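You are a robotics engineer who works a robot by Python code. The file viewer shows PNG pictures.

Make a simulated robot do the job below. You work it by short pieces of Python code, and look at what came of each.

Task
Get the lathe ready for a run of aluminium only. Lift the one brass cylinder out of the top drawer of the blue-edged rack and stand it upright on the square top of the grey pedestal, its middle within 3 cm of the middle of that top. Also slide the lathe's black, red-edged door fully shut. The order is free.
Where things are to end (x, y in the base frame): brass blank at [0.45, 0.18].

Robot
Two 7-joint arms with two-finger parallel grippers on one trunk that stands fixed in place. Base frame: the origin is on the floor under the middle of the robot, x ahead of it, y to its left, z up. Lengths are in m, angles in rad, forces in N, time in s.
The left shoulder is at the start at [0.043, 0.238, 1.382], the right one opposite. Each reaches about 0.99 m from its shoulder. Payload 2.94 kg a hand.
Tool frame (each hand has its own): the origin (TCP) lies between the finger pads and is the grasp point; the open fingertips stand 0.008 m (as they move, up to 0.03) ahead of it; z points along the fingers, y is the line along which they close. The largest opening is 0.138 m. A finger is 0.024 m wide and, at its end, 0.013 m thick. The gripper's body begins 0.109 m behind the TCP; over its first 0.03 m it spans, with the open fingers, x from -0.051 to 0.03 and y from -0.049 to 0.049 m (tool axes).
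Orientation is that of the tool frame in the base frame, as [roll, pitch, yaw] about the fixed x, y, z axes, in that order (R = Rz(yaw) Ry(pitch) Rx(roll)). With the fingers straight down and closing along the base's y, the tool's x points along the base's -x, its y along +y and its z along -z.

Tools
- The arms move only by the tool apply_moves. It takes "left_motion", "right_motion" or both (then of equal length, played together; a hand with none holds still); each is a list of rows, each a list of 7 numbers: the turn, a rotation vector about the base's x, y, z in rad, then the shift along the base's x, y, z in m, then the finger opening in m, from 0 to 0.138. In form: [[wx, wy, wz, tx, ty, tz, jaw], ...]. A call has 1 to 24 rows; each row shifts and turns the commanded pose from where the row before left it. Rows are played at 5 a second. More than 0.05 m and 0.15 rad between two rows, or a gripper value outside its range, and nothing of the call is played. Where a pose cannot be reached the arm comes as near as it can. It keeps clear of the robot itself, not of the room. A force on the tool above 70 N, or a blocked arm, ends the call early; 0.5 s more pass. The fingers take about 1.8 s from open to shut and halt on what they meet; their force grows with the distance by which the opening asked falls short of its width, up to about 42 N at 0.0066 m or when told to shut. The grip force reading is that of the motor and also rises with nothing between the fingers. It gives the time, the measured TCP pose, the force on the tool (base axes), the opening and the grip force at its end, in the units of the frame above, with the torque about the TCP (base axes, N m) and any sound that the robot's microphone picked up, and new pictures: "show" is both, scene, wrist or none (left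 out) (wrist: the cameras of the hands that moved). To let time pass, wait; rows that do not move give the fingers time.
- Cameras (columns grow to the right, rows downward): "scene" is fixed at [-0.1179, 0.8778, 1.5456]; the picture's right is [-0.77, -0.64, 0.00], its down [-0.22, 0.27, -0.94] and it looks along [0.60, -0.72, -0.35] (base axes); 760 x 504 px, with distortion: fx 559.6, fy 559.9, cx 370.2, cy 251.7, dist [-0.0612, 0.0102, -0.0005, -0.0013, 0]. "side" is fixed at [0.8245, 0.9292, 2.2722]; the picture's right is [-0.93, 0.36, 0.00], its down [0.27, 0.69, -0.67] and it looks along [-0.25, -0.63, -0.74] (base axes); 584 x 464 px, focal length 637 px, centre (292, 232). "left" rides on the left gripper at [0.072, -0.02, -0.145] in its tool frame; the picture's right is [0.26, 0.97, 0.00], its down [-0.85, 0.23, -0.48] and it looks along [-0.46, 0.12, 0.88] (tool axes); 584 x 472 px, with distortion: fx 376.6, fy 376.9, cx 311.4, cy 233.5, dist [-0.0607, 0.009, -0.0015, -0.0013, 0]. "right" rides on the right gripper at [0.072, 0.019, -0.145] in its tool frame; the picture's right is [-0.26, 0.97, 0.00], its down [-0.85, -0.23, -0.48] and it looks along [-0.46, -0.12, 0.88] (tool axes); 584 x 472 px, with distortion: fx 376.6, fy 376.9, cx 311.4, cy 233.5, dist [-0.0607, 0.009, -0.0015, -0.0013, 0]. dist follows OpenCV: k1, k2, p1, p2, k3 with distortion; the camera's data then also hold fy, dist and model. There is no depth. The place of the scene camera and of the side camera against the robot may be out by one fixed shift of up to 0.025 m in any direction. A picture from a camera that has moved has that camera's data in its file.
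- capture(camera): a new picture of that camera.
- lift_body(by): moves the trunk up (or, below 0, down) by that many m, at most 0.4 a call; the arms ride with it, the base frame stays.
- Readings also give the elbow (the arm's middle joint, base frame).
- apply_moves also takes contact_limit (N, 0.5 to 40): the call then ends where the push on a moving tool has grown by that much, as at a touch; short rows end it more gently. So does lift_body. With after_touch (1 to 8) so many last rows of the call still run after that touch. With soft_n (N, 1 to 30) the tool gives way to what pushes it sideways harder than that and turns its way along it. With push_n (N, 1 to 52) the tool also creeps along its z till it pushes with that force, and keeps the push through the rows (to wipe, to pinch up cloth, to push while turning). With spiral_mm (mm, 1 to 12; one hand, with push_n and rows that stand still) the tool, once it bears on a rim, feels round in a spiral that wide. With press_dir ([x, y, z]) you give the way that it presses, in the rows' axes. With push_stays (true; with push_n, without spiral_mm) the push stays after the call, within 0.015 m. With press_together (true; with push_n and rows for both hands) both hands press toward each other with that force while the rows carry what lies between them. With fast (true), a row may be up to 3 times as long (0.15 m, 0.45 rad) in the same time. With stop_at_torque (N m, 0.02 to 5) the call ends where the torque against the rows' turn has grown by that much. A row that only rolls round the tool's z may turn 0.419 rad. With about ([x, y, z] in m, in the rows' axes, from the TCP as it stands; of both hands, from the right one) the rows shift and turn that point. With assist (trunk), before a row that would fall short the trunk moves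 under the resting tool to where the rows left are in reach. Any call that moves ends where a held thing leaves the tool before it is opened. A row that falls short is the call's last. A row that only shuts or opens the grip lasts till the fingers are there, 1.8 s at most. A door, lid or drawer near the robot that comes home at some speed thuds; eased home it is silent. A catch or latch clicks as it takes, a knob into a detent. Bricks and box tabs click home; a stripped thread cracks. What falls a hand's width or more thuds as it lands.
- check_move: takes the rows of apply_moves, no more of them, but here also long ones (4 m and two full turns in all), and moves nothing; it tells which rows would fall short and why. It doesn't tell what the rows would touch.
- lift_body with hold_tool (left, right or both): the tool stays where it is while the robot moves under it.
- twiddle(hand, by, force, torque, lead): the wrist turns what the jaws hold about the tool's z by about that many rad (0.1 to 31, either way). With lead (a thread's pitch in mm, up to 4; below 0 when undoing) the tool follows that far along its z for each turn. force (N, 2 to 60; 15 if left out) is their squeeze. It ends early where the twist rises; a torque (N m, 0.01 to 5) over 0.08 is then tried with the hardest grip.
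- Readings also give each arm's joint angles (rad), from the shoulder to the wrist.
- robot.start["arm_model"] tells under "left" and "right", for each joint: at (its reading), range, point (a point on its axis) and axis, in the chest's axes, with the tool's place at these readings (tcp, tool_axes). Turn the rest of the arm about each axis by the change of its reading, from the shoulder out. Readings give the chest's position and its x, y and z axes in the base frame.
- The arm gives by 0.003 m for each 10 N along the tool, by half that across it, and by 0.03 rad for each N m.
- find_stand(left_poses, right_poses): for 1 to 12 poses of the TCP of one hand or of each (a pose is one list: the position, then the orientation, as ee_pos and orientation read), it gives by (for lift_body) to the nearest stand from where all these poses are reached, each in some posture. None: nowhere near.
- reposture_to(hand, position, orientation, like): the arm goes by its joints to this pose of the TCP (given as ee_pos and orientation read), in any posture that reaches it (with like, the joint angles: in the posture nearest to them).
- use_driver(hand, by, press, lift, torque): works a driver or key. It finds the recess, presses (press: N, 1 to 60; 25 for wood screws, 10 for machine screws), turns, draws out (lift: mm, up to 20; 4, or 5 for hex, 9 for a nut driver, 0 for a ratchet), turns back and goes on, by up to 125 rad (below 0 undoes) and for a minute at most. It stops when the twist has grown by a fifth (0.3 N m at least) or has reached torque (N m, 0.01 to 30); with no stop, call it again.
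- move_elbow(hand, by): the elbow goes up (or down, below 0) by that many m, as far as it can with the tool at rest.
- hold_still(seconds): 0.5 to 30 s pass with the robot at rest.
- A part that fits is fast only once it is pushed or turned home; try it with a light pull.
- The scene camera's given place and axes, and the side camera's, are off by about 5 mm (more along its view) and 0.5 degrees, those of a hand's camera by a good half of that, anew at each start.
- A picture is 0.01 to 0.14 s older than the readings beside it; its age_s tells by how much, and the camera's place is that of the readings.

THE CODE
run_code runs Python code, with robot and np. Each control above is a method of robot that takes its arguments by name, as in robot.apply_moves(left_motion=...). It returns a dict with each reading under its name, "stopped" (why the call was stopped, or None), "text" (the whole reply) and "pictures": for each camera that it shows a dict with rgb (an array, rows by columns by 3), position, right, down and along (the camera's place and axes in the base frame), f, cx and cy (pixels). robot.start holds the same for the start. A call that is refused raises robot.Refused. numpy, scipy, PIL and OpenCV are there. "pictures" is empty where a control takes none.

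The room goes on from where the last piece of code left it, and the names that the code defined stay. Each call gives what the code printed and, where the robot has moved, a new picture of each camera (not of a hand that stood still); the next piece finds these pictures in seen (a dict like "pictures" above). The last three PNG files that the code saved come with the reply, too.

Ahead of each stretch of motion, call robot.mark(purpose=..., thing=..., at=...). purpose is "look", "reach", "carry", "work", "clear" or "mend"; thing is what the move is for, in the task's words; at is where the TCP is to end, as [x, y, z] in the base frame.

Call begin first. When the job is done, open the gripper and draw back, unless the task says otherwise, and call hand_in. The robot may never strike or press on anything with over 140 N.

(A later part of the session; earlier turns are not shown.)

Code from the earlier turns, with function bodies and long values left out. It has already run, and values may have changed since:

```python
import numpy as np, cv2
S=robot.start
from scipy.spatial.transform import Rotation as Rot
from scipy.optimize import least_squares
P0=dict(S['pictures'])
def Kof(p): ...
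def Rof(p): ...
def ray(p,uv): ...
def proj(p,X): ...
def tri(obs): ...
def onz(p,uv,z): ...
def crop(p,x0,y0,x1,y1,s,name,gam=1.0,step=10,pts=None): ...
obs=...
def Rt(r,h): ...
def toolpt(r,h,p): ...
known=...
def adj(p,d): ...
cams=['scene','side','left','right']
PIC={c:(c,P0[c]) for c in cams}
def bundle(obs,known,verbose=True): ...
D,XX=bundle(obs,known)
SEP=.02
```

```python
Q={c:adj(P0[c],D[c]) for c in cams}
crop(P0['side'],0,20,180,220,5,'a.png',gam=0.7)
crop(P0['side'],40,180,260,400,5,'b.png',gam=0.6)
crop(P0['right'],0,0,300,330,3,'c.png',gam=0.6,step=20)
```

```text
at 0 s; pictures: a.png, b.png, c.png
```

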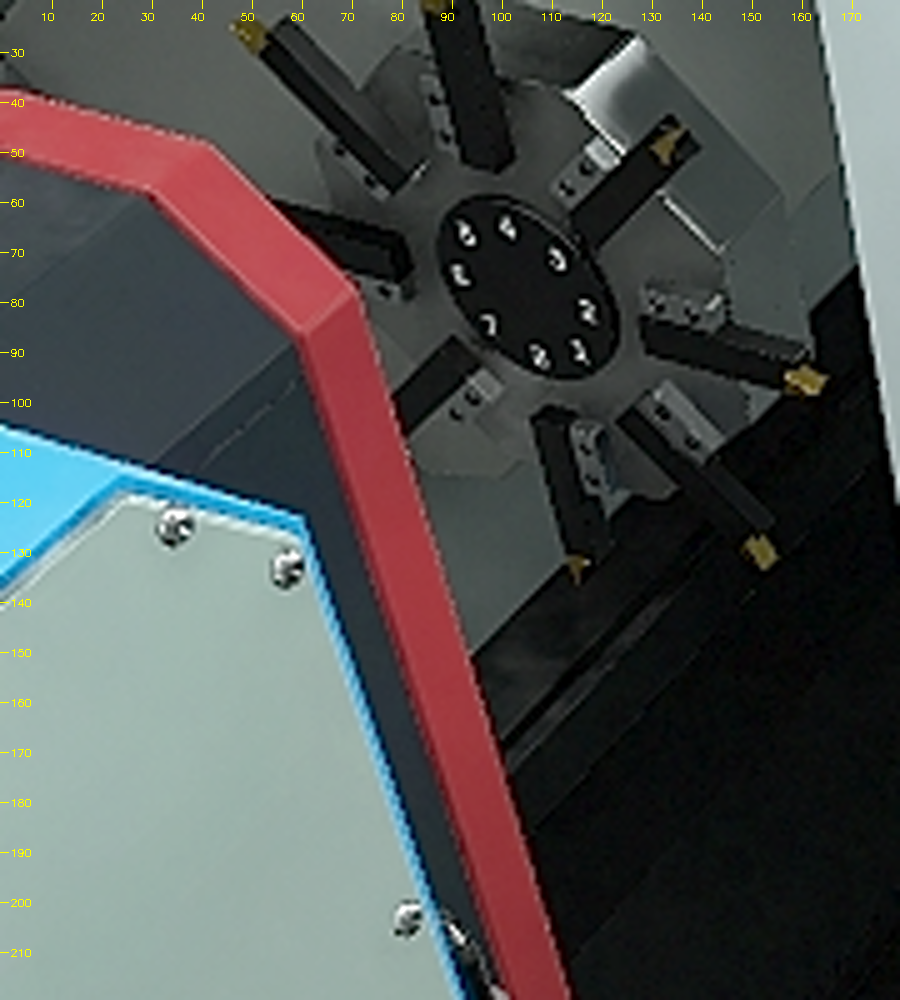

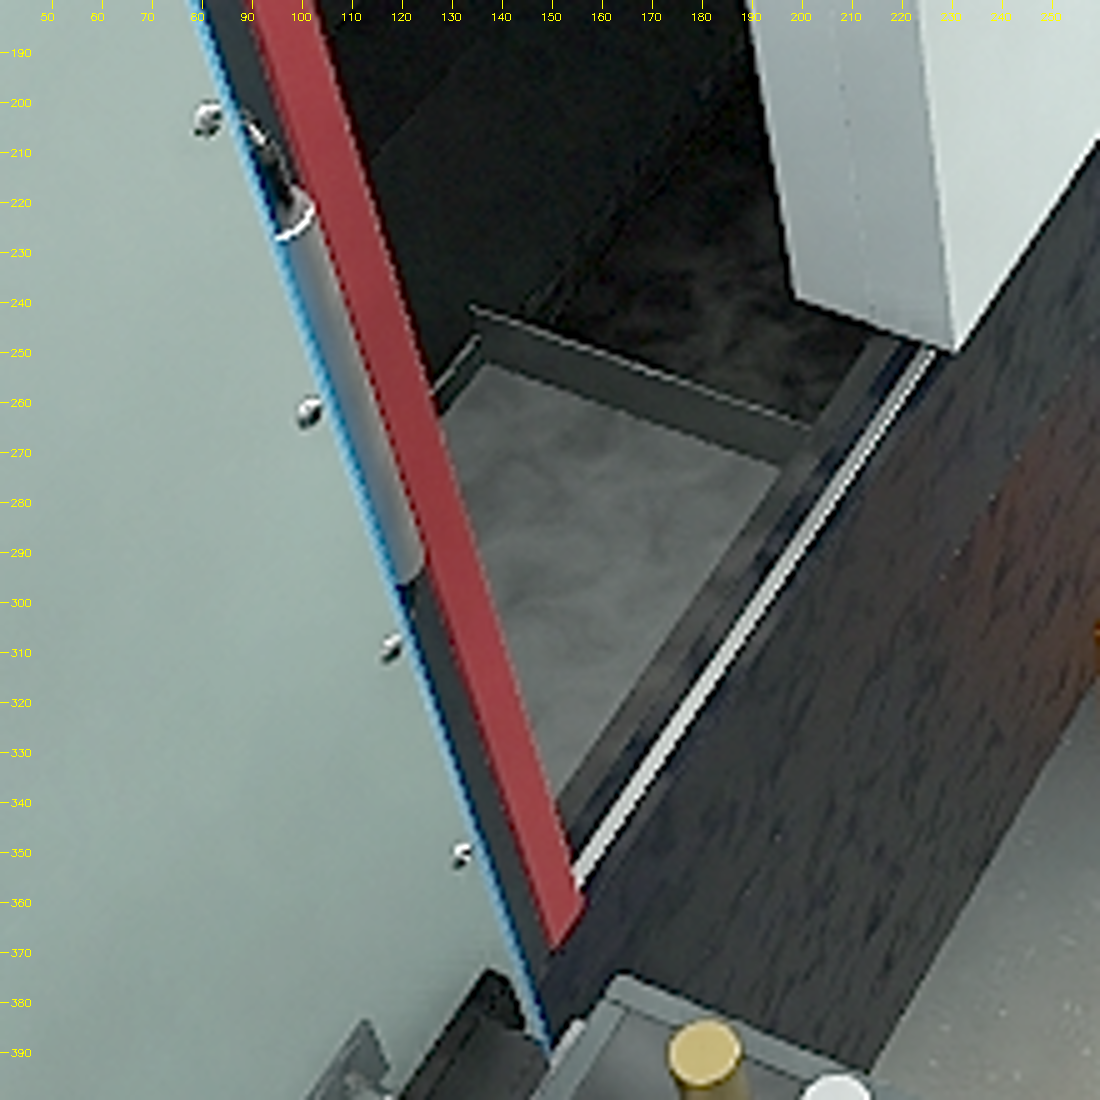

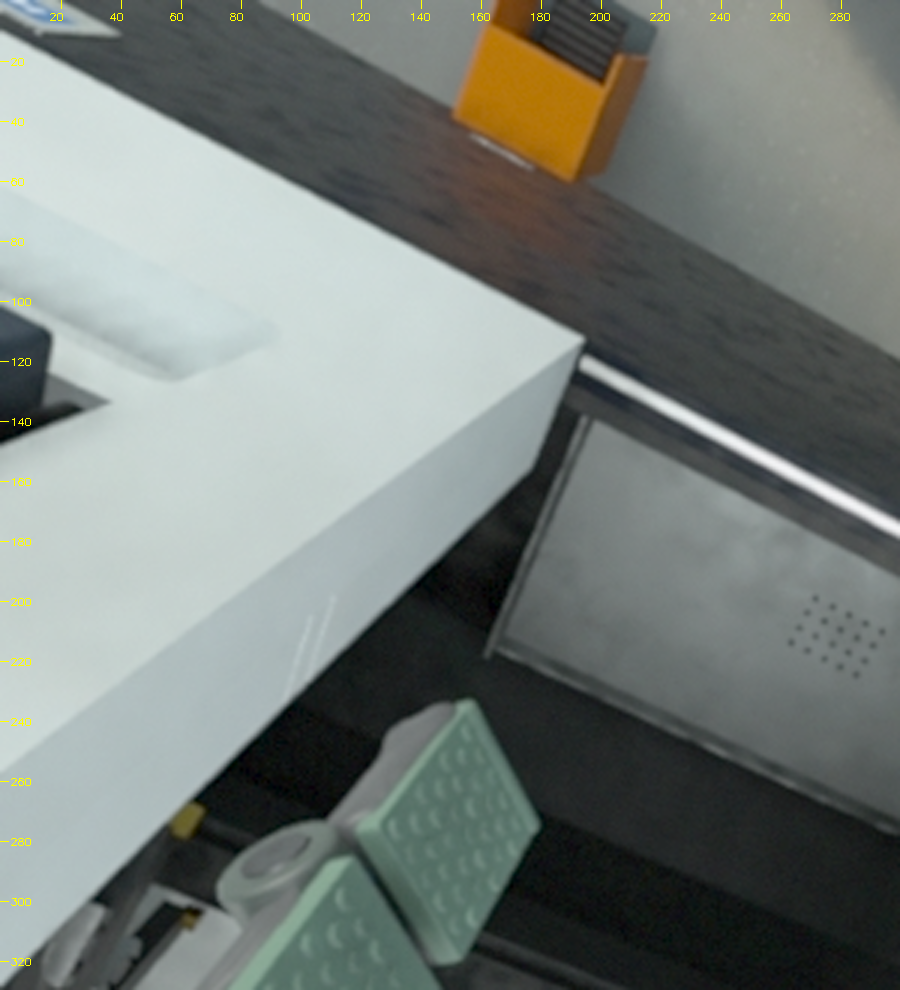

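```python
d=XX['al7']-XX['brass']; V=np.array([d[0],d[1],0]);V/=np.linalg.norm(V); U=np.array([V[1],-V[0],0]);Z=np.array([0,0,1.])
print(U,V)
M=np.stack([U,V,Z])
def uvz(X): return M@np.array(X)
def T(name,**o):
    X,r=tri([(Q[c],uv) for c,uv in o.items()]);print(name,X,'uvz',uvz(X),r);return X
for k in XX: print(k,uvz(XX[k]))
T('red bottom lead',side=(156.5,360.5),scene=(332.5,364),right=(354.5,199))
T('red bottom trail',side=(150.5,369.5),scene=(321,364.3),right=(364.5,204.3))
T('jamb bottom front',side=(230.7,250.3),scene=(491.5,358.7),right=(194.5,112.5))
T('jamb bottom back',side=(198.7,239),scene=(480.5,338),right=(177.5,156))
T('handle bottom',side=(120,292),scene=(285.5,206.5),right=(459,324))
T('rivet1',side=(81.3,203),scene=(191,55))
T('rivet2',side=(101.5,261.7),scene=(191,55))
T('rivet2b',side=(118,309),scene=(197,121))
T('rivet3b',side=(132,350.5),scene=(203,184))
T('rivet4',side=(34.5,355.5),scene=(104,67.5))
T('drawer corner',side=(163.5,374.3),scene=(208.5,226.5))
T('pin',side=(113,398),scene=(160,198.5))
for h in ['left','right']: print(h,uvz(S[h+'_ee_pos']),uvz(S[h+'_elbow']))
print(uvz([.043,.238,1.382]),uvz([.043,-.238,1.382]))
```

```text
[0.7067 0.7075 0.    ] [-0.7075  0.7067  0.    ]
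brass [ 0.8156 -0.33    1.2303]
al1 [ 0.8161 -0.2769  1.2306]
al2 [ 0.8626 -0.251   1.2297]
al3 [ 0.8154 -0.171   1.2302]
al4 [ 0.863  -0.1444  1.2307]
al5 [ 0.8157 -0.0645  1.2306]
al6 [ 0.863  -0.0375  1.2308]
al7 [0.8156 0.0952 1.2309]
hA [ 0.3651 -0.2623  0.7854]
hB [ 0.3654 -0.1221  0.786 ]
hC [ 0.5157 -0.122   0.7867]
hD [ 0.5154 -0.262   0.7864]
red bottom lead [ 0.8413 -0.0787  0.6913] uvz [ 0.5389 -0.6508  0.6913] [array([0.1, 0.1]), array([-0.3, -0.3]), array([-0.4, -0.3])]
red bottom trail [ 0.8634 -0.056   0.692 ] uvz [ 0.5705 -0.6504  0.692 ] [array([0.1, 0.2]), array([-0.2, -0.3]), array([-0.3, -0.1])]
jamb bottom front [ 0.5214 -0.4007  0.6837] uvz [ 0.085  -0.6521  0.6837] [array([-0.3, -0.2]), array([-0.6,  0.1]), array([-0.3, -0.7])]
jamb bottom back [ 0.6068 -0.4848  0.685 ] uvz [ 0.0858 -0.7719  0.685 ] [array([-0.6,  0. ]), array([-0.7, -0.3]), array([-0.7, -1.5])]
handle bottom [0.8735 0.0327 1.1666] uvz [ 0.6405 -0.5949  1.1666] [array([-1.4, -0.2]), array([-0.2, -1. ]), array([-0.2, -3. ])]
rivet1 [0.8934 0.1985 1.5389] uvz [ 0.7718 -0.4918  1.5389] [array([-3.6, 27.3]), array([ 15.1, -15.2])]
rivet2 [0.872  0.2497 1.5114] uvz [ 0.7929 -0.4405  1.5114] [array([-0. , -0.1]), array([-0.,  0.])]
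rivet2b [0.8721 0.2501 1.3875] uvz [ 0.7933 -0.4402  1.3875] [array([-0.1,  0.1]), array([ 0.1, -0.1])]
rivet3b [0.8726 0.2509 1.26  ] uvz [ 0.7942 -0.4401  1.26  ] [array([-0. , -0.2]), array([-0.1,  0.1])]
rivet4 [0.9901 0.367  1.491 ] uvz [ 0.9594 -0.4412  1.491 ] [array([-0. , -0.1]), array([-0.1,  0.1])]
drawer corner [0.8315 0.2737 1.1836] uvz [ 0.7813 -0.3949  1.1836] [array([-0.1,  0.3]), array([ 0.3, -0.2])]
pin [0.9254 0.3196 1.2353] uvz [ 0.8801 -0.4289  1.2353] [array([-0.1,  0.7]), array([ 0.5, -0.3])]
left [0.6412 0.1643 1.4588] [ 0.3942 -0.0772  1.6219]
right [ 0.2764 -0.4296  1.4635] [-0.0226 -0.5082  1.5616]
[0.1988 0.1378 1.382 ] [-0.138  -0.1986  1.382 ]
at 0 s; pictures: none, as the robot has not moved
```

```python
T('panel corner',side=(249.5,123),right=(17,112))
T('panel recess corner',side=(238,128),right=(37,134))
def onplane(p,uv,n,c):
    o,v=ray(p,uv);return o+v*(c-o@n)/(v@n)
print('handle top',uvz(onplane(Q['side'],(97,222),V,-0.595)))
print('wall top',uvz(onplane(Q['side'],(59,126),V,-0.441)),uvz(onplane(Q['side'],(25,118),V,-0.441)))
print('blue edge',[uvz(onplane(Q['scene'],uv,U,0.777)) for uv in [(192.5,10),(204.5,10),(206,160),(217,160)]])
print('blue edge r',[uvz(onplane(Q['right'],uv,U,0.777)) for uv in [(416,125),(402.5,142.5),(545,320),(558,304)]])
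print('hole', *tri([(Q['side'],(157.5,419.2)),(Q['scene'],(162.7,233.3))]))
print('hole', *tri([(Q['side'],(235.5,424.5)),(Q['scene'],(171.5,257)),(Q['left'],(152.5,345))]))
print('hole', *tri([(Q['side'],(289.7,447.2)),(Q['scene'],(154,282)),(Q['left'],(206.5,319.5))]))
b=XX['brass']; print('dia',14.2*((b-Q['side']['position'])@Q['side']['along'])/637.4, 13.3*((b-Q['scene']['position'])@Q['scene']['along'])/559.6)
def Rtool(yaw,tilt):  # yaw of approach in base, tilt from straight down
    a=np.array([np.cos(yaw),np.sin(yaw),0])
    z=a*np.sin(tilt)-Z*np.cos(tilt); x=-a*np.cos(tilt)-Z*np.sin(tilt)
    return np.stack([x,np.cross(z,x),z],1)
def row(p0,R0,p1,R1,j): return list(Rot.from_matrix(R1@R0.T).as_rotvec())+list(np.array(p1)-p0)+[j]
rad=np.radians
Rg=Rtool(rad(-35),rad(35))
r=robot.check_move(left_motion=[row(S['left_ee_pos'],Rt(S,'left'),b+[0,0,.1],Rg,.06),[0,0,0,0,0,-.1,.06]])
print(r)
```

```text
panel corner [ 0.4101 -0.4756  1.1186] uvz [-0.0466 -0.6263  1.1186] [array([-1. , -0.6]), array([ 0.8, -2.4])]
panel recess corner [ 0.4444 -0.4736  1.1109] uvz [-0.021  -0.6491  1.1109] [array([-0.5, -0.3]), array([ 0.5, -1.1])]
handle top [ 0.6362 -0.595   1.381 ]
wall top [ 0.7853 -0.441   1.7665] [ 0.829  -0.441   1.8096]
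blue edge [array([ 0.777 , -0.4149,  1.5901]), array([ 0.777 , -0.5284,  1.5956]), array([ 0.777 , -0.4104,  1.3154]), array([ 0.777 , -0.5224,  1.2928])]
blue edge r [array([ 0.777 , -0.4443,  0.0876]), array([ 0.777 , -0.5313,  0.0725]), array([ 0.777 , -0.5301,  1.1551]), array([ 0.777 , -0.4975,  1.1494])]
hole [0.8631 0.3583 1.1836] [array([-0., -0.]), array([0., 0.])]
hole [0.7344 0.4181 1.1832] [array([ 0.1, -0.7]), array([-0.6,  0.6]), array([-0.2,  0.2])]
hole [0.6593 0.4935 1.1833] [array([-0. , -0.4]), array([-0.3,  0.3]), array([-0. ,  0.1])]
dia 0.025376524841009298 0.024850351636766407
{'stopped': None, 'text': 'every row is in reach', 'every row is in reach': '', 'pictures': {}}
at 0 s; pictures: scene, side
```

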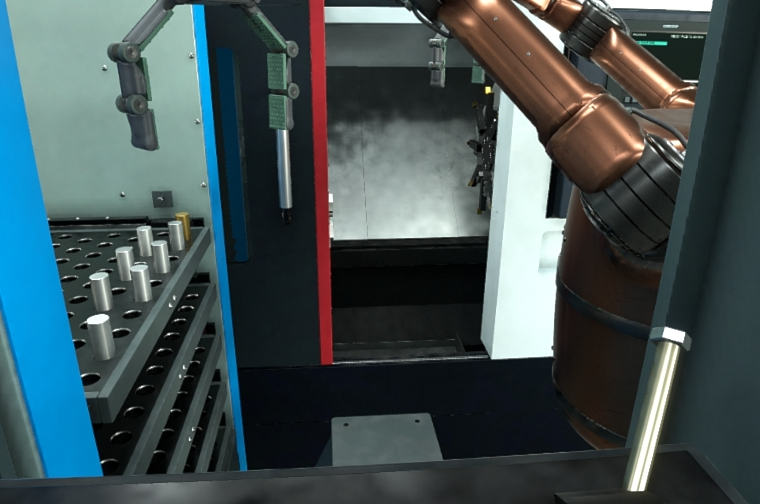

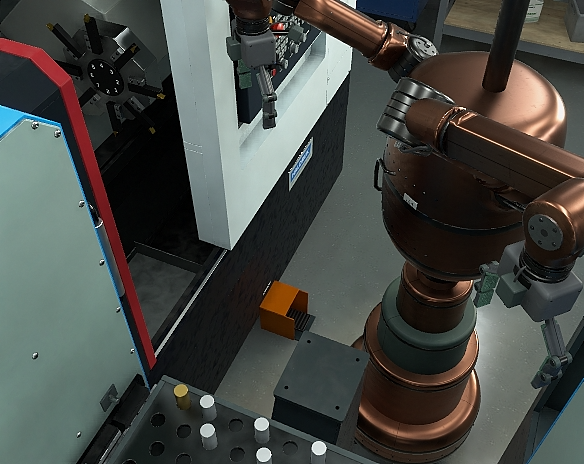

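```python
AM=S['arm_model']
def fk(h,q,r=S):
    m=AM[h];R=np.eye(3);t=np.zeros(3);pts=[];axs=[]
    for i in range(7):
        p=np.array(m['point'][i]);a=np.array(m['axis'][i]);a=a/np.linalg.norm(a)
        pts.append(R@p+t);axs.append(R@a)
        Ri=Rot.from_rotvec(a*(q[i]-m['at'][i])).as_matrix()
        t=R@(p-Ri@p)+t;R=R@Ri
    C=np.array(r['chest axes']).T;c=np.array(r['chest position'])
    return C@(R@np.array(m['tcp'])+t)+c, C@R@np.array(m['tool_axes']).T, np.array(pts)@C.T+c, np.array(axs)@C.T
for h in ['left','right']:
    p,R,pts,ax=fk(h,S[h+'_joint angles']);print(p,R,pts,sep='\n')
def ik(h,q,p,R,r=S,n=30):
    q=np.array(q,float);rg=np.array(AM[h]['range'])
    for _ in range(n):
        p0,R0,pts,ax=fk(h,q,r)
        e=np.r_[p-p0,Rot.from_matrix(R@R0.T).as_rotvec()]
        if np.linalg.norm(e)<1e-4:break
        J=np.vstack([np.cross(ax,p0-pts).T,ax.T])
        q=np.clip(q+J.T@np.linalg.solve(J@J.T+1e-4*np.eye(6),e),rg[:,0],rg[:,1])
    return q,np.linalg.norm(e)
```

```text
[0.3366 0.5701 1.4585]
[[-1.     -0.0004 -0.0005]
 [-0.0004  1.     -0.    ]
 [ 0.0005 -0.     -1.    ]]
[[0.0259 0.1751 1.3486]
 [0.0433 0.2385 1.3823]
 [0.1313 0.2256 1.451 ]
 [0.3331 0.2252 1.6212]
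 [0.3301 0.3314 1.6655]
 [0.3367 0.5701 1.7155]
 [0.3367 0.5701 1.6605]]
[ 0.4991 -0.1073  1.4654]
[[-1.      0.0001  0.0006]
 [ 0.0001  1.      0.0008]
 [-0.0006  0.0008 -1.    ]]
[[ 0.0259 -0.1748  1.3485]
 [ 0.0464 -0.2397  1.3774]
 [ 0.1325 -0.2888  1.4304]
 [ 0.3435 -0.375   1.5634]
 [ 0.4236 -0.3168  1.622 ]
 [ 0.4989 -0.1076  1.7224]
 [ 0.4989 -0.1075  1.6674]]
at 0 s; pictures: none, as the robot has not moved
```

```python
from scipy.spatial.transform import Slerp
def B(u,v,z): return M.T@np.array([u,v,z])
def sim(h,q,poses,r=S,n=10,show=True):
    q=np.array(q,float);p,R,_,_=fk(h,q,r)
    for p1,R1 in poses:
        sl=Slerp([0,1],Rot.from_matrix([R,R1]));mv=9;me=0
        for t in np.linspace(0,1,n+1)[1:]:
            q,e=ik(h,q,p+(p1-p)*t,sl(t).as_matrix(),r)
            pts=fk(h,q,r)[2];mv=min(mv,uvz(pts[3])[1]);me=max(me,e)
        if show: print('tcp',uvz(p1).round(3),'el',uvz(pts[3]).round(3),'wr',uvz(pts[5]).round(3),'minv %.3f err %.3f'%(mv,me),q.round(2))
        p,R=p1,R1
    return q
ped=np.mean([XX[k] for k in ['hA','hB','hC','hD']],0);print(ped,uvz(ped))
print('left')
q=sim('left',S['left_joint angles'],[(b+[0,0,.1],Rg),(b,Rg),(b+[0,0,.09],Rg),(B(.6,-.25,1.3),Rg),(ped+[0,0,.3],Rg),(ped+[0,0,.06],Rg),(ped+[0,0,.3],Rg),
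 (B(.64,-.5,1.28),Rtool(rad(-45),rad(80))),(B(.64,-.58,1.28),Rtool(rad(-45),rad(80))),(B(.186,-.58,1.28),Rtool(rad(-45),rad(80)))])
for yaw,tilt,z in [(-15,90,1.28),(-15,60,1.3),(-15,45,1.3),(-25,90,1.25)]:
    print('right',yaw,tilt)
    Rd=Rtool(rad(yaw),rad(tilt))
    sim('right',S['right_joint angles'],[(B(.64,-.595,z)-.1*Rd[:,2],Rd),(B(.64,-.595,z)-.012*Rd[:,2],Rd),(B(.41,-.595,z)-.012*Rd[:,2],Rd),(B(.186,-.595,z)-.012*Rd[:,2],Rd)])
```

```text
[0.4472 0.1758 0.7861] [ 0.4404 -0.1921  0.7861]
left
tcp [ 0.816 -0.33   1.33 ] el [ 0.438 -0.132  1.493] wr [ 0.79  -0.185  1.541] minv -0.146 err 0.000 [1.95 0.26 2.1  1.06 1.8  1.52 1.64]
tcp [ 0.816 -0.33   1.23 ] el [ 0.433 -0.152  1.447] wr [ 0.79  -0.185  1.441] minv -0.152 err 0.000 [1.85 0.18 2.17 1.18 1.89 1.43 1.51]
tcp [ 0.816 -0.33   1.32 ] el [ 0.437 -0.135  1.488] wr [ 0.79  -0.185  1.531] minv -0.151 err 0.000 [1.94 0.25 2.11 1.08 1.8  1.51 1.62]
tcp [ 0.6  -0.25  1.3 ] el [ 0.233 -0.215  1.508] wr [ 0.574 -0.105  1.511] minv -0.215 err 0.000 [ 2.24 -0.26  2.14  2.13  1.82  1.68  1.19]
tcp [ 0.44  -0.192  1.086] el [ 0.2   -0.232  1.449] wr [ 0.48  -0.033  1.349] minv -0.232 err 0.273 [ 2.17 -0.4   2.57  2.51  2.44  1.65  0.81]
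tcp [ 0.44  -0.192  0.846] el [ 0.266 -0.219  1.267] wr [0.503 0.012 1.138] minv -0.238 err 0.428 [ 1.55 -0.4   2.57  2.23  2.86  1.47  0.69]
tcp [ 0.44  -0.192  1.086] el [ 0.2   -0.232  1.449] wr [ 0.48  -0.033  1.349] minv -0.238 err 0.428 [ 2.17 -0.4   2.57  2.51  2.44  1.65  0.81]
tcp [ 0.64 -0.5   1.28] el [ 0.303 -0.221  1.434] wr [ 0.64  -0.247  1.325] minv -0.235 err 0.228 [ 1.98 -0.17  2.57  1.54  2.72  1.53  1.05]
tcp [ 0.64 -0.58  1.28] el [ 0.313 -0.22   1.416] wr [ 0.64  -0.327  1.325] minv -0.221 err 0.000 [ 1.93 -0.17  2.57  1.26  2.73  1.3   1.12]
tcp [ 0.186 -0.58   1.28 ] el [ 0.031 -0.126  1.596] wr [ 0.366 -0.01   1.588] minv -0.237 err 0.864 [ 2.97 -0.4   2.57  2.51  2.86  1.68  1.57]
right -15 90
tcp [ 0.59  -0.508  1.28 ] el [ 0.176 -0.399  1.449] wr [ 0.462 -0.286  1.28 ] minv -0.507 err 0.000 [ 1.86  0.23 -1.72  1.24 -2.76  1.53 -1.22]
tcp [ 0.634 -0.585  1.28 ] el [ 0.184 -0.394  1.418] wr [ 0.506 -0.362  1.28 ] minv -0.400 err 0.000 [ 1.79  0.19 -1.71  0.91 -2.81  1.27 -1.3 ]
tcp [ 0.404 -0.585  1.28 ] el [ 0.048 -0.502  1.509] wr [ 0.276 -0.362  1.28 ] minv -0.502 err 0.000 [ 1.9   0.7  -1.86  1.92 -2.81  1.68 -1.02]
tcp [ 0.18  -0.585  1.28 ] el [-0.043 -0.497  1.591] wr [ 0.056 -0.365  1.28 ] minv -0.526 err 0.017 [ 2.17  0.92 -2.34  2.51 -2.86  1.86 -0.61]
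right -15 60
tcp [ 0.597 -0.52   1.35 ] el [ 0.148 -0.407  1.512] wr [ 0.485 -0.327  1.479] minv -0.503 err 0.000 [ 1.98  0.35 -1.52  0.97 -2.13  1.32 -1.75]
tcp [ 0.635 -0.586  1.306] el [ 0.176 -0.393  1.46 ] wr [ 0.524 -0.393  1.435] minv -0.407 err 0.000 [ 1.87  0.23 -1.51  0.63 -2.16  1.13 -1.91]
tcp [ 0.405 -0.586  1.306] el [-0.014 -0.518  1.539] wr [ 0.294 -0.393  1.435] minv -0.518 err 0.000 [ 1.95  0.88 -1.62  1.74 -2.2   1.36 -1.49]
tcp [ 0.181 -0.586  1.306] el [-0.234 -0.526  1.541] wr [ 0.07  -0.393  1.435] minv -0.536 err 0.000 [ 2.01  1.48 -1.66  2.36 -2.2   1.38 -1.47]
right -15 45
tcp [ 0.605 -0.534  1.371] el [ 0.169 -0.377  1.508] wr [ 0.514 -0.376  1.552] minv -0.502 err 0.000 [ 1.99  0.25 -1.45  0.54 -1.84  1.33 -2.15]
tcp [ 0.636 -0.588  1.308] el [ 0.218 -0.304  1.446] wr [ 0.553 -0.39   1.485] minv -0.375 err 0.130 [ 1.91 -0.03 -1.26  0.03 -1.96  1.13 -2.48]
tcp [ 0.406 -0.588  1.308] el [-0.017 -0.534  1.507] wr [ 0.315 -0.43   1.49 ] minv -0.534 err 0.000 [ 1.82  0.89 -1.4   1.55 -1.97  1.42 -1.8 ]
tcp [ 0.182 -0.588  1.308] el [-0.239 -0.538  1.512] wr [ 0.091 -0.43   1.49 ] minv -0.552 err 0.000 [ 1.79  1.49 -1.36  2.16 -1.88  1.41 -1.78]
right -25 90
tcp [ 0.606 -0.501  1.25 ] el [ 0.215 -0.331  1.41 ] wr [ 0.518 -0.259  1.25 ] minv -0.505 err 0.000 [ 1.84  0.   -1.79  0.87 -2.64  1.55 -1.24]
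tcp [ 0.636 -0.584  1.25 ] el [ 0.22  -0.323  1.371] wr [ 0.548 -0.342  1.25 ] minv -0.334 err 0.000 [ 1.75 -0.05 -1.77  0.5  -2.71  1.27 -1.35]
tcp [ 0.406 -0.584  1.25 ] el [ 0.104 -0.464  1.499] wr [ 0.318 -0.342  1.25 ] minv -0.464 err 0.000 [ 1.93  0.52 -1.96  1.74 -2.64  1.77 -0.92]
tcp [ 0.182 -0.584  1.25 ] el [ 0.006 -0.505  1.548] wr [ 0.094 -0.342  1.25 ] minv -0.510 err 0.009 [ 2.03  0.81 -2.21  2.4  -2.69  2.01 -0.59]
at 0 s; pictures: none, as the robot has not moved
```

```python
def chk(h,poses,r=S,j=.05):
    p,R=np.array(r[h+'_ee_pos']),Rt(r,h);rows=[]
    for p1,R1 in poses: rows.append(row(p,R,p1,R1,j));p,R=p1,R1
    try: return robot.check_move(**{h+'_motion':rows})['text']
    except robot.Refused as e: return 'refused '+str(e)
for yaw,tilt in [(-35,35),(-25,30),(-25,20),(-35,45)]:
  Rg=Rtool(rad(yaw),rad(tilt))
  for y2 in [-70,yaw,0]:
    Rp=Rtool(rad(y2),rad(tilt))
    print(yaw,tilt,y2,chk('left',[(b+[0,0,.1],Rg),(b,Rg),(b+[0,0,.09],Rg),(B(.6,-.25,1.3),Rg),(ped+[0,0,.3],Rp),(ped+[0,0,.06],Rp),(ped+[0,0,.25],Rp)]))
for yaw,tilt,z in [(-15,90,1.28),(-15,60,1.3),(-25,90,1.25),(0,90,1.25)]:
    Rd=Rtool(rad(yaw),rad(tilt))
    print('right',yaw,tilt,chk('right',[(B(.64,-.595,z)-.1*Rd[:,2],Rd),(B(.64,-.595,z)-.012*Rd[:,2],Rd),(B(.41,-.595,z)-.012*Rd[:,2],Rd),(B(.176,-.595,z)-.012*Rd[:,2],Rd)]))
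```

```text
-35 35 -70 left hand would fall short: row 6, 7 (row 6: joint 2, 3 at its end (1 is at the shoulder); short by 0.2 m and 0.0 rad; another posture of the arm reaches the last pose; with assist the robot looks for a place from which the rows are in reach)
-35 35 -35 left hand would fall short: row 5, 6, 7 (row 5: joint 2, 3, 4 at its end (1 is at the shoulder); short by 0.107 m and 0.0 rad; another posture of the arm reaches the last pose; with assist the robot looks for a place from which the rows are in reach)
-35 35 0 left hand would fall short: row 5, 6, 7 (row 5: joint 2, 3 at its end (1 is at the shoulder); short by 0.161 m and 0.367 rad; another posture of the arm reaches the last pose; with assist the robot looks for a place from which the rows are in reach)
-25 30 -70 left hand would fall short: row 6, 7 (row 6: joint 2, 3 at its end (1 is at the shoulder); short by 0.235 m and 0.0 rad; another posture of the arm reaches the last pose; with assist the robot looks for a place from which the rows are in reach)
-25 30 -25 left hand would fall short: row 5, 6, 7 (row 5: joint 2, 3 at its end (1 is at the shoulder); short by 0.136 m and 0.0 rad; another posture of the arm reaches the last pose; with assist the robot looks for a place from which the rows are in reach)
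-25 30 0 left hand would fall short: row 5, 6, 7 (row 5: joint 2, 3 at its end (1 is at the shoulder); short by 0.168 m and 0.262 rad; another posture of the arm reaches the last pose; with assist the robot looks for a place from which the rows are in reach)
-25 20 -70 left hand would fall short: row 5, 6, 7 (row 5: joint 2, 3 at its end (1 is at the shoulder); short by 0.043 m and 0.122 rad; another posture of the arm reaches the last pose; with assist the robot looks for a place from which the rows are in reach)
-25 20 -25 left hand would fall short: row 5, 6, 7 (row 5: joint 2, 3 at its end (1 is at the shoulder); short by 0.12 m and 0.0 rad; another posture of the arm reaches the last pose; with assist the robot looks for a place from which the rows are in reach)
-25 20 0 left hand would fall short: row 5, 6, 7 (row 5: joint 2, 3 at its end (1 is at the shoulder); short by 0.145 m and 0.227 rad; another posture of the arm reaches the last pose; with assist the robot looks for a place from which the rows are in reach)
-35 45 -70 every row is in reach
-35 45 -35 left hand would fall short: row 5, 6, 7 (row 5: joint 2, 3, 4 at its end (1 is at the shoulder); short by 0.125 m and 0.0 rad; another posture of the arm reaches the last pose; with assist the robot looks for a place from which the rows are in reach)
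-35 45 0 left hand would fall short: row 5, 6, 7 (row 5: joint 2, 3, 4 at its end (1 is at the shoulder); short by 0.173 m and 0.401 rad; another posture of the arm reaches the last pose; with assist the robot looks for a place from which the rows are in reach)
right -15 90 right hand would fall short: row 4 (row 4: joint 3, 4 at its end (1 is at the shoulder); short by 0.005 m and 0.0 rad; another posture of the arm reaches the last pose; with assist the robot looks for a place from which the rows are in reach)
right -15 60 every row is in reach
right -25 90 every row is in reach
right 0 90 right hand would fall short: row 4 (row 4: joint 3, 5 at its end (1 is at the shoulder); short by 0.174 m and 0.0 rad; another posture of the arm reaches the last pose; with assist the robot looks for a place from which the rows are in reach)
at 0 s; pictures: scene, side
```

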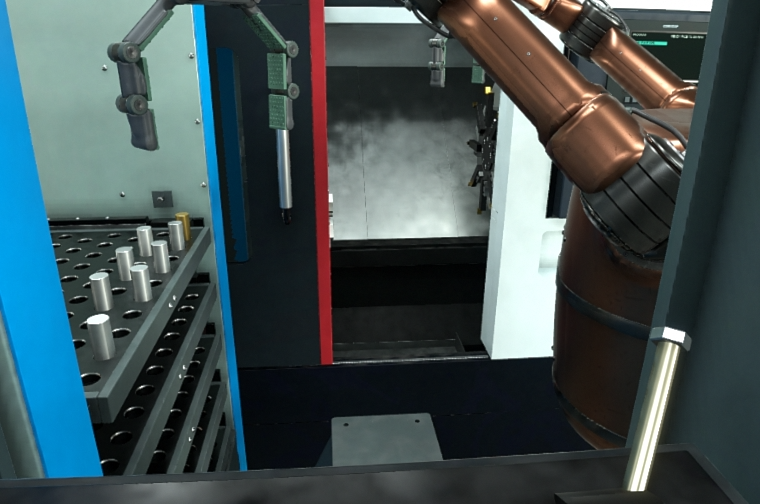

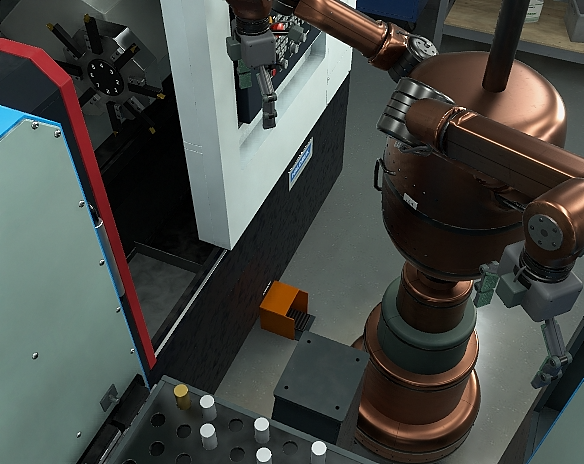

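```python
crop(P0['left'],320,0,584,240,4,'a.png',gam=0.6,step=20)
crop(P0['scene'],500,0,760,504,2,'b.png',gam=0.55,step=20)
crop(P0['side'],460,300,584,464,6,'c.png',gam=0.55)
T('rod base',scene=(635,492),left=(492,27))
print(uvz(Q['scene']['position']),uvz(Q['side']['position']),uvz(Q['left']['position']))
```

```text
rod base [0.0748 0.6453 1.3074] uvz [0.5094 0.4031 1.3074] [array([-249.3,  -73.5]), array([  74.5, -293.9])]
[0.5439 0.6984 1.5346] [1.246  0.0764 2.2629] [0.5718 0.202  1.6063]
at 0 s; pictures: a.png, b.png, c.png
```

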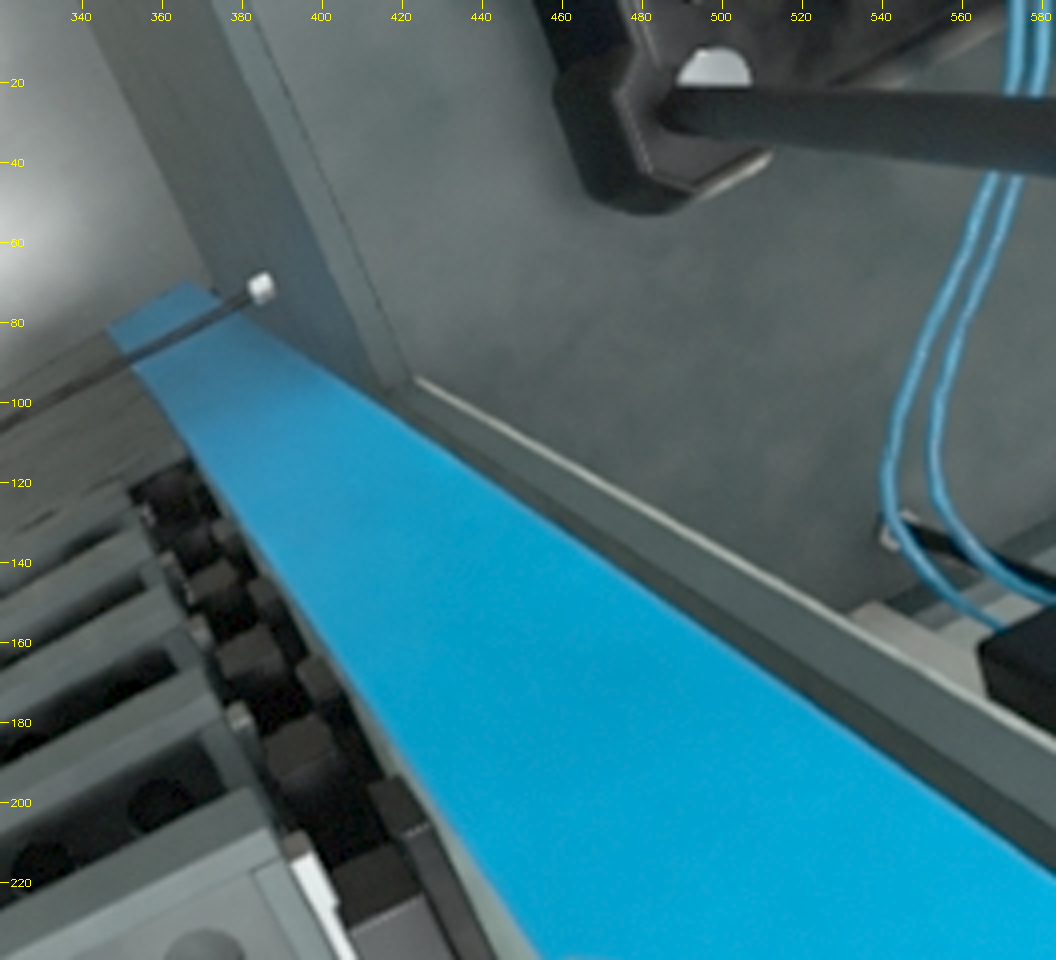

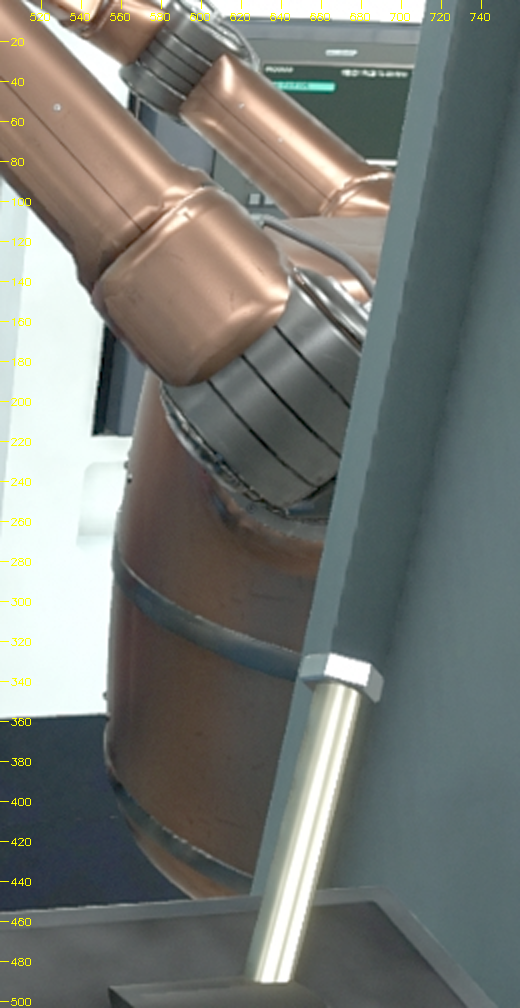

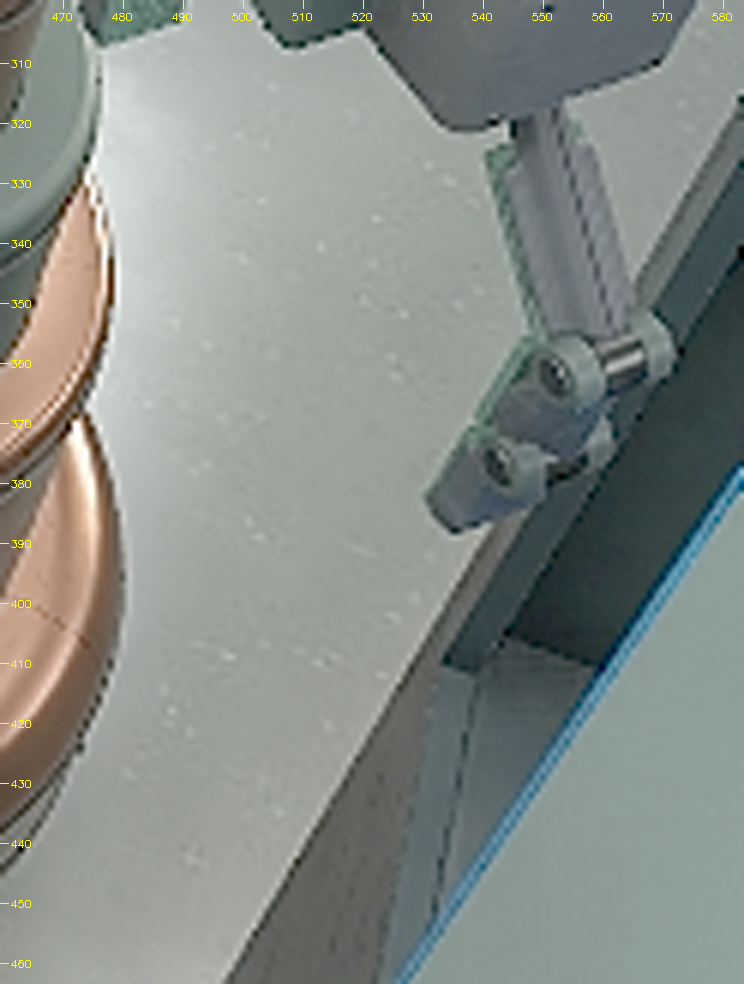

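```python
print([uvz(onz(Q['side'],uv,0)) for uv in [(497,463),(583,314)]],[uvz(onz(Q['left'],uv,0)) for uv in [(340,0),(371,68)]])
for vv in [.35,.38]:
  print([uvz(onplane(Q['scene'],uv,V,vv)) for uv in [(712,0),(625,447)]],uvz(onplane(Q['side'],(533.5,410),V,vv)),uvz(onplane(Q['left'],(416,97),V,vv)))
print([uvz(onplane(Q['left'],uv,U,.777)) for uv in [(455,239),(583,219)]])
def swivel(h,q,r=S):
    pts=fk(h,q,r)[2];s,e,w=pts[1],pts[3],pts[5]
    n=(w-s)/np.linalg.norm(w-s);up=Z-n*n[2];up/=np.linalg.norm(up);out=np.cross(up,n)*(1 if h=='left' else -1)
    return np.degrees(np.arctan2((e-s)@out,(e-s)@up))
print(swivel('left',S['left_joint angles']),swivel('right',S['right_joint angles']))
rng=np.random.default_rng(0)
def family(h,p,R,N=150,r=S):
    rg=np.array(AM[h]['range']);out={}
    for _ in range(N):
        q,e=ik(h,rng.uniform(rg[:,0],rg[:,1]),p,R,r,n=25)
        if e<1e-3: out[(int(np.sign(q[5])),int(np.round(swivel(h,q,r)/25)))]=q
    for k in sorted(out): q=out[k];print('  sw %4.0f'%swivel(h,q,r),q.round(2),'el',uvz(fk(h,q,r)[2][3]).round(2))
    return out
import time;t=time.time()
Rg=Rtool(rad(-35),rad(35))
print('grasp');family('left',b,Rg)
print('place');family('left',ped+[0,0,.06],Rg)
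print(time.time()-t)
```

```text
[array([0.0993, 0.3793, 0.    ]), array([-0.7001,  0.5862,  0.    ])] [array([0.5259, 0.3494, 0.    ]), array([0.7943, 0.3439, 0.    ])]
[array([0.3037, 0.35  , 1.5622]), array([0.3032, 0.35  , 1.2233])] [0.2554 0.35   0.6721] [0.8128 0.35   0.6694]
[array([0.3244, 0.38  , 1.5598]), array([0.3239, 0.38  , 1.2501])] [0.1468 0.38   0.4977] [0.8616 0.38   0.4795]
[array([0.777 , 0.2314, 1.3141]), array([0.777 , 0.3174, 1.3614])]
-70.17362292863149 88.91392404657847
grasp
  sw -165 [ 1.21  0.36  0.38  1.04  0.4  -1.8  -0.62] el [ 0.5  -0.07  1.27]
  sw -158 [ 1.24  0.31  0.48  1.02  0.29 -1.81 -0.68] el [ 0.49 -0.08  1.27]
  sw -129 [ 1.41  0.18  0.92  0.92 -0.19 -1.77 -0.92] el [ 0.47 -0.13  1.32]
  sw -110 [ 1.55  0.15  1.26  0.85 -0.52 -1.69 -1.06] el [ 0.45 -0.15  1.36]
  sw  -70 [ 1.85  0.23  2.09  0.75 -1.29 -1.39 -1.24] el [ 0.45 -0.14  1.45]
  sw  -48 [ 1.97  0.36  2.57  0.74 -1.76 -1.2  -1.24] el [ 0.45 -0.11  1.5 ]
  sw   24 [ 2.    0.9  -2.36  1.01  2.86 -0.77 -0.7 ] el [0.52 0.03 1.54]
  sw   58 [ 1.77  1.07 -1.79  1.15  2.21 -0.85 -0.36] el [0.56 0.08 1.49]
  sw   79 [ 1.53  1.09 -1.36  1.18  1.88 -1.01 -0.24] el [0.57 0.1  1.43]
  sw  128 [ 1.16  0.86 -0.5   1.17  1.29 -1.43 -0.23] el [0.57 0.07 1.31]
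  sw  156 [ 1.12  0.65 -0.13  1.14  0.95 -1.63 -0.34] el [0.55 0.02 1.27]
  sw -148 [1.32 0.23 1.13 1.02 2.86 1.81 1.97] el [ 0.48 -0.1   1.28]
  sw -134 [1.41 0.17 1.33 1.07 2.65 1.78 1.85] el [ 0.47 -0.12  1.3 ]
  sw -103 [1.65 0.12 1.78 1.15 2.22 1.64 1.63] el [ 0.44 -0.16  1.37]
  sw  -70 [1.88 0.21 2.24 1.18 1.83 1.39 1.49] el [ 0.43 -0.15  1.46]
  sw   57 [ 1.8   1.03 -2.21  0.89 -0.33  0.85  2.25] el [0.56 0.08 1.48]
  sw   84 [ 1.52  1.05 -1.51  0.79 -0.94  1.04  2.45] el [0.57 0.09 1.42]
  sw  103 [ 1.34  0.98 -0.98  0.75 -1.37  1.21  2.51] el [0.58 0.08 1.37]
  sw  120 [ 1.23  0.89 -0.55  0.74 -1.73  1.36  2.52] el [0.57 0.07 1.34]
  sw  158 [ 1.15  0.6   0.25  0.81 -2.47  1.64  2.38] el [0.55 0.01 1.28]
  sw  179 [ 1.18  0.44  0.62  0.88 -2.86  1.75  2.24] el [ 0.53 -0.03  1.27]
place
  sw -156 [-0.15 -0.33  0.03  2.11  0.11 -1.5  -0.8 ] el [0.09 0.09 0.99]
  sw   48 [ 1.32  0.98 -2.4   2.03 -0.43 -0.66  2.15] el [0.58 0.1  1.33]
  sw   75 [ 0.82  1.13 -1.8   2.11 -0.08 -0.68  1.45] el [0.56 0.22 1.24]
  sw  106 [ 0.26  0.99 -1.09  2.16  0.23 -0.86  0.76] el [0.47 0.3  1.13]
  sw  135 [-0.03  0.65 -0.65  2.16  0.33 -1.08  0.24] el [0.35 0.3  1.04]
  sw -166 [-0.16 -0.21  0.31  2.02 -2.77  1.46  2.14] el [0.12 0.13 0.98]
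  sw -160 [-0.14 -0.31  0.38  2.03 -2.82  1.49  2.04] el [0.1  0.1  0.99]
  sw   56 [ 1.16  1.06 -1.84  2.06 -2.85  0.65 -1.78] el [0.58 0.14 1.31]
  sw   83 [ 0.63  1.1  -1.2   2.01 -2.56  0.72 -2.43] el [0.54 0.24 1.21]
  sw   89 [ 0.53  1.08 -1.08  2.   -2.53  0.75 -2.54] el [0.53 0.26 1.19]
  sw  115 [ 0.14  0.86 -0.58  1.98 -2.45  0.93 -3.  ] el [0.44 0.3  1.1 ]
  sw  172 [-0.17  0.1   0.09  1.99 -2.64  1.35  2.45] el [0.19 0.21 0.98]
1.226074457168579
at 0 s; pictures: none, as the robot has not moved
```

```python
boxes={'rwall':([.775,-.535,0],[1.5,-.438,1.82]),'lwall':([.775,.235,0],[1.5,.35,1.82]),'drawers':([.775,-.44,0],[1.3,.26,1.187]),'blanks':([.80,-.292,1.18],[.88,.14,1.232]),
'cab':([.24,.34,0],[.85,1.,2.]),'lathe':([-1,-1.5,0],[1.5,-.65,1.9]),'panel':([-.6,-.66,1.1],[-.04,-.595,1.75]),'ped':([.335,-.297,0],[.545,-.087,.787])}
def dbox(P,bx):
    lo,hi=np.array(bx[0]),np.array(bx[1]);return np.linalg.norm(np.maximum(np.maximum(lo-P,P-hi),0),axis=-1)
def spheres(h,q,j,r=S):
    p,R,pts,_=fk(h,q,r);L=[]
    for t in np.linspace(0,1,6): L.append(('up',pts[1]+(pts[3]-pts[1])*t,.06))
    for t in np.linspace(0,1,3): L.append(('fore',pts[3]+(pts[4]-pts[3])*t,.055))
    for t in np.linspace(0,1,5): L.append(('fore',pts[4]+(pts[5]-pts[4])*t,.05))
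    for n,x,rr in [('wr',[0,0,-.2],.045),('body',[-.01,.025,-.14],.05),('body',[-.01,-.025,-.14],.05),('cam',[.075,-.02 if h=='left' else .02,-.155],.03)]: L.append((n,p+R@x,rr))
    ext=.008 if j>.12 else .03
    for s in (-1,1):
        L.append(('kn',p+R@[0,s*(j/2+.01),ext-.066],.018));L.append(('kn',p+R@[0,s*(j/2+.01),ext-.032],.017));L.append(('tip',p+R@[0,s*(j/2+.006),ext-.008],.014))
    return L
def clear(h,q,j,r=S):
    L=spheres(h,q,j,r);P=np.array([l[1] for l in L])@M.T;rr=np.array([l[2] for l in L]);best=(9,)
    for k,bx in boxes.items():
        d=dbox(P,bx)-rr;i=d.argmin()
        if d[i]<best[0]: best=(round(float(d[i]),3),k,L[i][0])
    return best
def ik_sw(h,q,p,R,sw,r=S):
    rg=np.array(AM[h]['range'])
    def f(q):
        p0,R0,_,_=fk(h,q,r)
        return np.r_[p-p0,.3*Rot.from_matrix(R@R0.T).as_rotvec(),.05*rad((swivel(h,q,r)-sw+180)%360-180)]
    s=least_squares(f,np.clip(q,rg[:,0]+1e-3,rg[:,1]-1e-3),bounds=(rg[:,0],rg[:,1]));return s.x,np.linalg.norm(s.fun)
def jpath(h,q0,q1,j,r=S,show=False):
    q0=np.array(q0);pa=fk(h,q0,r)[0];pb=fk(h,q1,r)[0];n=(pb-pa)/np.linalg.norm(pb-pa);dev=0;cl=(9,);ln=0;pp=pa
    for t in np.linspace(0,1,21):
        q=q0+(q1-q0)*t;p,R,_,_=fk(h,q,r);dev=max(dev,np.linalg.norm(np.cross(p-pa,n)));c=clear(h,q,j,r);cl=min(cl,c+(round(t,2),));ln+=np.linalg.norm(p-pp);pp=p
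        if show: print('   %.2f'%t,uvz(p).round(3),uvz(R[:,2]).round(2),c)
    return round(dev,3),round(ln,3),cl
qn=np.array([1.21,.36,.38,1.04,.4,-1.8,-.62])
for yaw,tilt in [(-35,35),(-30,50),(-25,60)]:
  Rg=Rtool(rad(yaw),rad(tilt))
  for pre in [b-.10*Rg[:,2]+[0,0,.02],B(.68,-.22,1.34)]:
    for sw in [-130,-165,160,120]:
        q1,e=ik_sw('left',qn,pre,Rg,sw)
        print(yaw,tilt,uvz(pre).round(2),sw,q1.round(2),round(e,4),jpath('left',S['left_joint angles'],q1,.138))
```

```text
-35 35 [ 0.81 -0.27  1.33] -130 [ 1.51  0.26  0.89  1.02 -0.19 -2.   -0.91] 0.0 (np.float64(0.49), np.float64(1.481), (-0.018, 'lwall', 'kn', np.float64(0.2)))
-35 35 [ 0.81 -0.27  1.33] -165 [ 1.28  0.47  0.36  1.15  0.5  -2.01 -0.54] 0.0031 (np.float64(0.54), np.float64(1.652), (-0.018, 'lwall', 'kn', np.float64(0.25)))
-35 35 [ 0.81 -0.27  1.33] 160 [ 1.19  0.73 -0.02  1.24  0.99 -1.85 -0.29] 0.0 (np.float64(0.582), np.float64(1.808), (-0.018, 'cab', 'kn', np.float64(0.2)))
-35 35 [ 0.81 -0.27  1.33] 120 [ 1.27  1.06 -0.57  1.28  1.49 -1.51 -0.17] 0.0 (np.float64(0.654), np.float64(2.05), (-0.018, 'cab', 'kn', np.float64(0.15)))
-35 35 [ 0.68 -0.22  1.34] -130 [ 0.93  0.75  0.11  1.86  1.17 -2.01  0.07] 0.0661 (np.float64(0.513), np.float64(1.744), (-0.018, 'cab', 'kn', np.float64(0.15)))
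-35 35 [ 0.68 -0.22  1.34] -165 [ 0.94  0.78  0.08  1.86  1.19 -2.01  0.09] 0.0366 (np.float64(0.52), np.float64(1.762), (-0.018, 'cab', 'kn', np.float64(0.15)))
-35 35 [ 0.68 -0.22  1.34] 160 [ 0.95  0.8   0.06  1.86  1.22 -2.01  0.11] 0.007 (np.float64(0.526), np.float64(1.779), (-0.021, 'cab', 'body', np.float64(0.3)))
-35 35 [ 0.68 -0.22  1.34] 120 [ 1.    1.21 -0.31  1.87  1.53 -1.59  0.19] 0.0 (np.float64(0.591), np.float64(1.985), (-0.05, 'cab', 'body', np.float64(0.25)))
-30 50 [ 0.8  -0.26  1.31] -130 [ 1.36  0.14  0.96  1.43 -0.04 -2.   -0.9 ] 0.0 (np.float64(0.433), np.float64(1.369), (-0.018, 'lwall', 'kn', np.float64(0.2)))
-30 50 [ 0.8  -0.26  1.31] -165 [ 1.06  0.38  0.5   1.54  0.55 -1.93 -0.46] 0.0 (np.float64(0.467), np.float64(1.519), (-0.018, 'lwall', 'kn', np.float64(0.3)))
-30 50 [ 0.8  -0.26  1.31] 160 [ 0.9   0.73  0.13  1.59  1.01 -1.66 -0.16] 0.0 (np.float64(0.502), np.float64(1.689), (-0.018, 'cab', 'kn', np.float64(0.15)))
-30 50 [ 0.8  -0.26  1.31] 120 [ 0.93  1.16 -0.36  1.63  1.42 -1.21  0.  ] 0.0 (np.float64(0.57), np.float64(1.939), (-0.039, 'cab', 'body', np.float64(0.3)))
-30 50 [ 0.68 -0.22  1.34] -130 [ 0.85  0.48  0.34  2.03  0.87 -2.01 -0.04] 0.0482 (np.float64(0.444), np.float64(1.558), (-0.018, 'cab', 'kn', np.float64(0.15)))
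-30 50 [ 0.68 -0.22  1.34] -165 [ 0.85  0.52  0.31  2.03  0.91 -2.01  0.  ] 0.019 (np.float64(0.451), np.float64(1.58), (-0.018, 'cab', 'kn', np.float64(0.15)))
-30 50 [ 0.68 -0.22  1.34] 160 [ 0.79  0.71  0.2   2.04  1.07 -1.86  0.12] 0.0 (np.float64(0.469), np.float64(1.655), (-0.019, 'cab', 'body', np.float64(0.3)))
-30 50 [ 0.68 -0.22  1.34] 120 [ 0.73  1.25 -0.15  2.06  1.39 -1.3   0.3 ] 0.0 (np.float64(0.533), np.float64(1.893), (-0.05, 'cab', 'body', np.float64(0.2)))
-25 60 [ 0.79 -0.25  1.3 ] -130 [ 1.25  0.03  0.99  1.67  0.07 -1.93 -0.87] 0.0 (np.float64(0.39), np.float64(1.293), (-0.018, 'lwall', 'kn', np.float64(0.25)))
-25 60 [ 0.79 -0.25  1.3 ] -165 [ 0.92  0.3   0.53  1.75  0.57 -1.8  -0.41] 0.0 (np.float64(0.419), np.float64(1.439), (-0.018, 'lwall', 'kn', np.float64(0.35)))
-25 60 [ 0.79 -0.25  1.3 ] 160 [ 0.72  0.68  0.18  1.79  0.94 -1.48 -0.08] 0.0 (np.float64(0.451), np.float64(1.613), (-0.018, 'cab', 'kn', np.float64(0.15)))
-25 60 [ 0.79 -0.25  1.3 ] 120 [ 0.7   1.17 -0.25  1.82  1.24 -0.99  0.17] 0.0 (np.float64(0.51), np.float64(1.864), (-0.05, 'cab', 'body', np.float64(0.3)))
-25 60 [ 0.68 -0.22  1.34] -130 [ 0.87  0.21  0.5   2.13  0.57 -2.01 -0.23] 0.033 (np.float64(0.396), np.float64(1.413), (-0.018, 'cab', 'kn', np.float64(0.25)))
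-25 60 [ 0.68 -0.22  1.34] -165 [ 0.85  0.29  0.44  2.13  0.65 -2.01 -0.14] 0.0049 (np.float64(0.406), np.float64(1.449), (-0.018, 'cab', 'kn', np.float64(0.2)))
-25 60 [ 0.68 -0.22  1.34] 160 [ 0.67  0.67  0.22  2.16  0.95 -1.68  0.17] 0.0 (np.float64(0.435), np.float64(1.596), (-0.022, 'cab', 'body', np.float64(0.3)))
-25 60 [ 0.68 -0.22  1.34] 120 [ 0.57  1.24 -0.08  2.18  1.18 -1.12  0.44] 0.0 (np.float64(0.497), np.float64(1.832), (-0.05, 'cab', 'body', np.float64(0.2)))
at 0 s; pictures: none, as the robot has not moved
```

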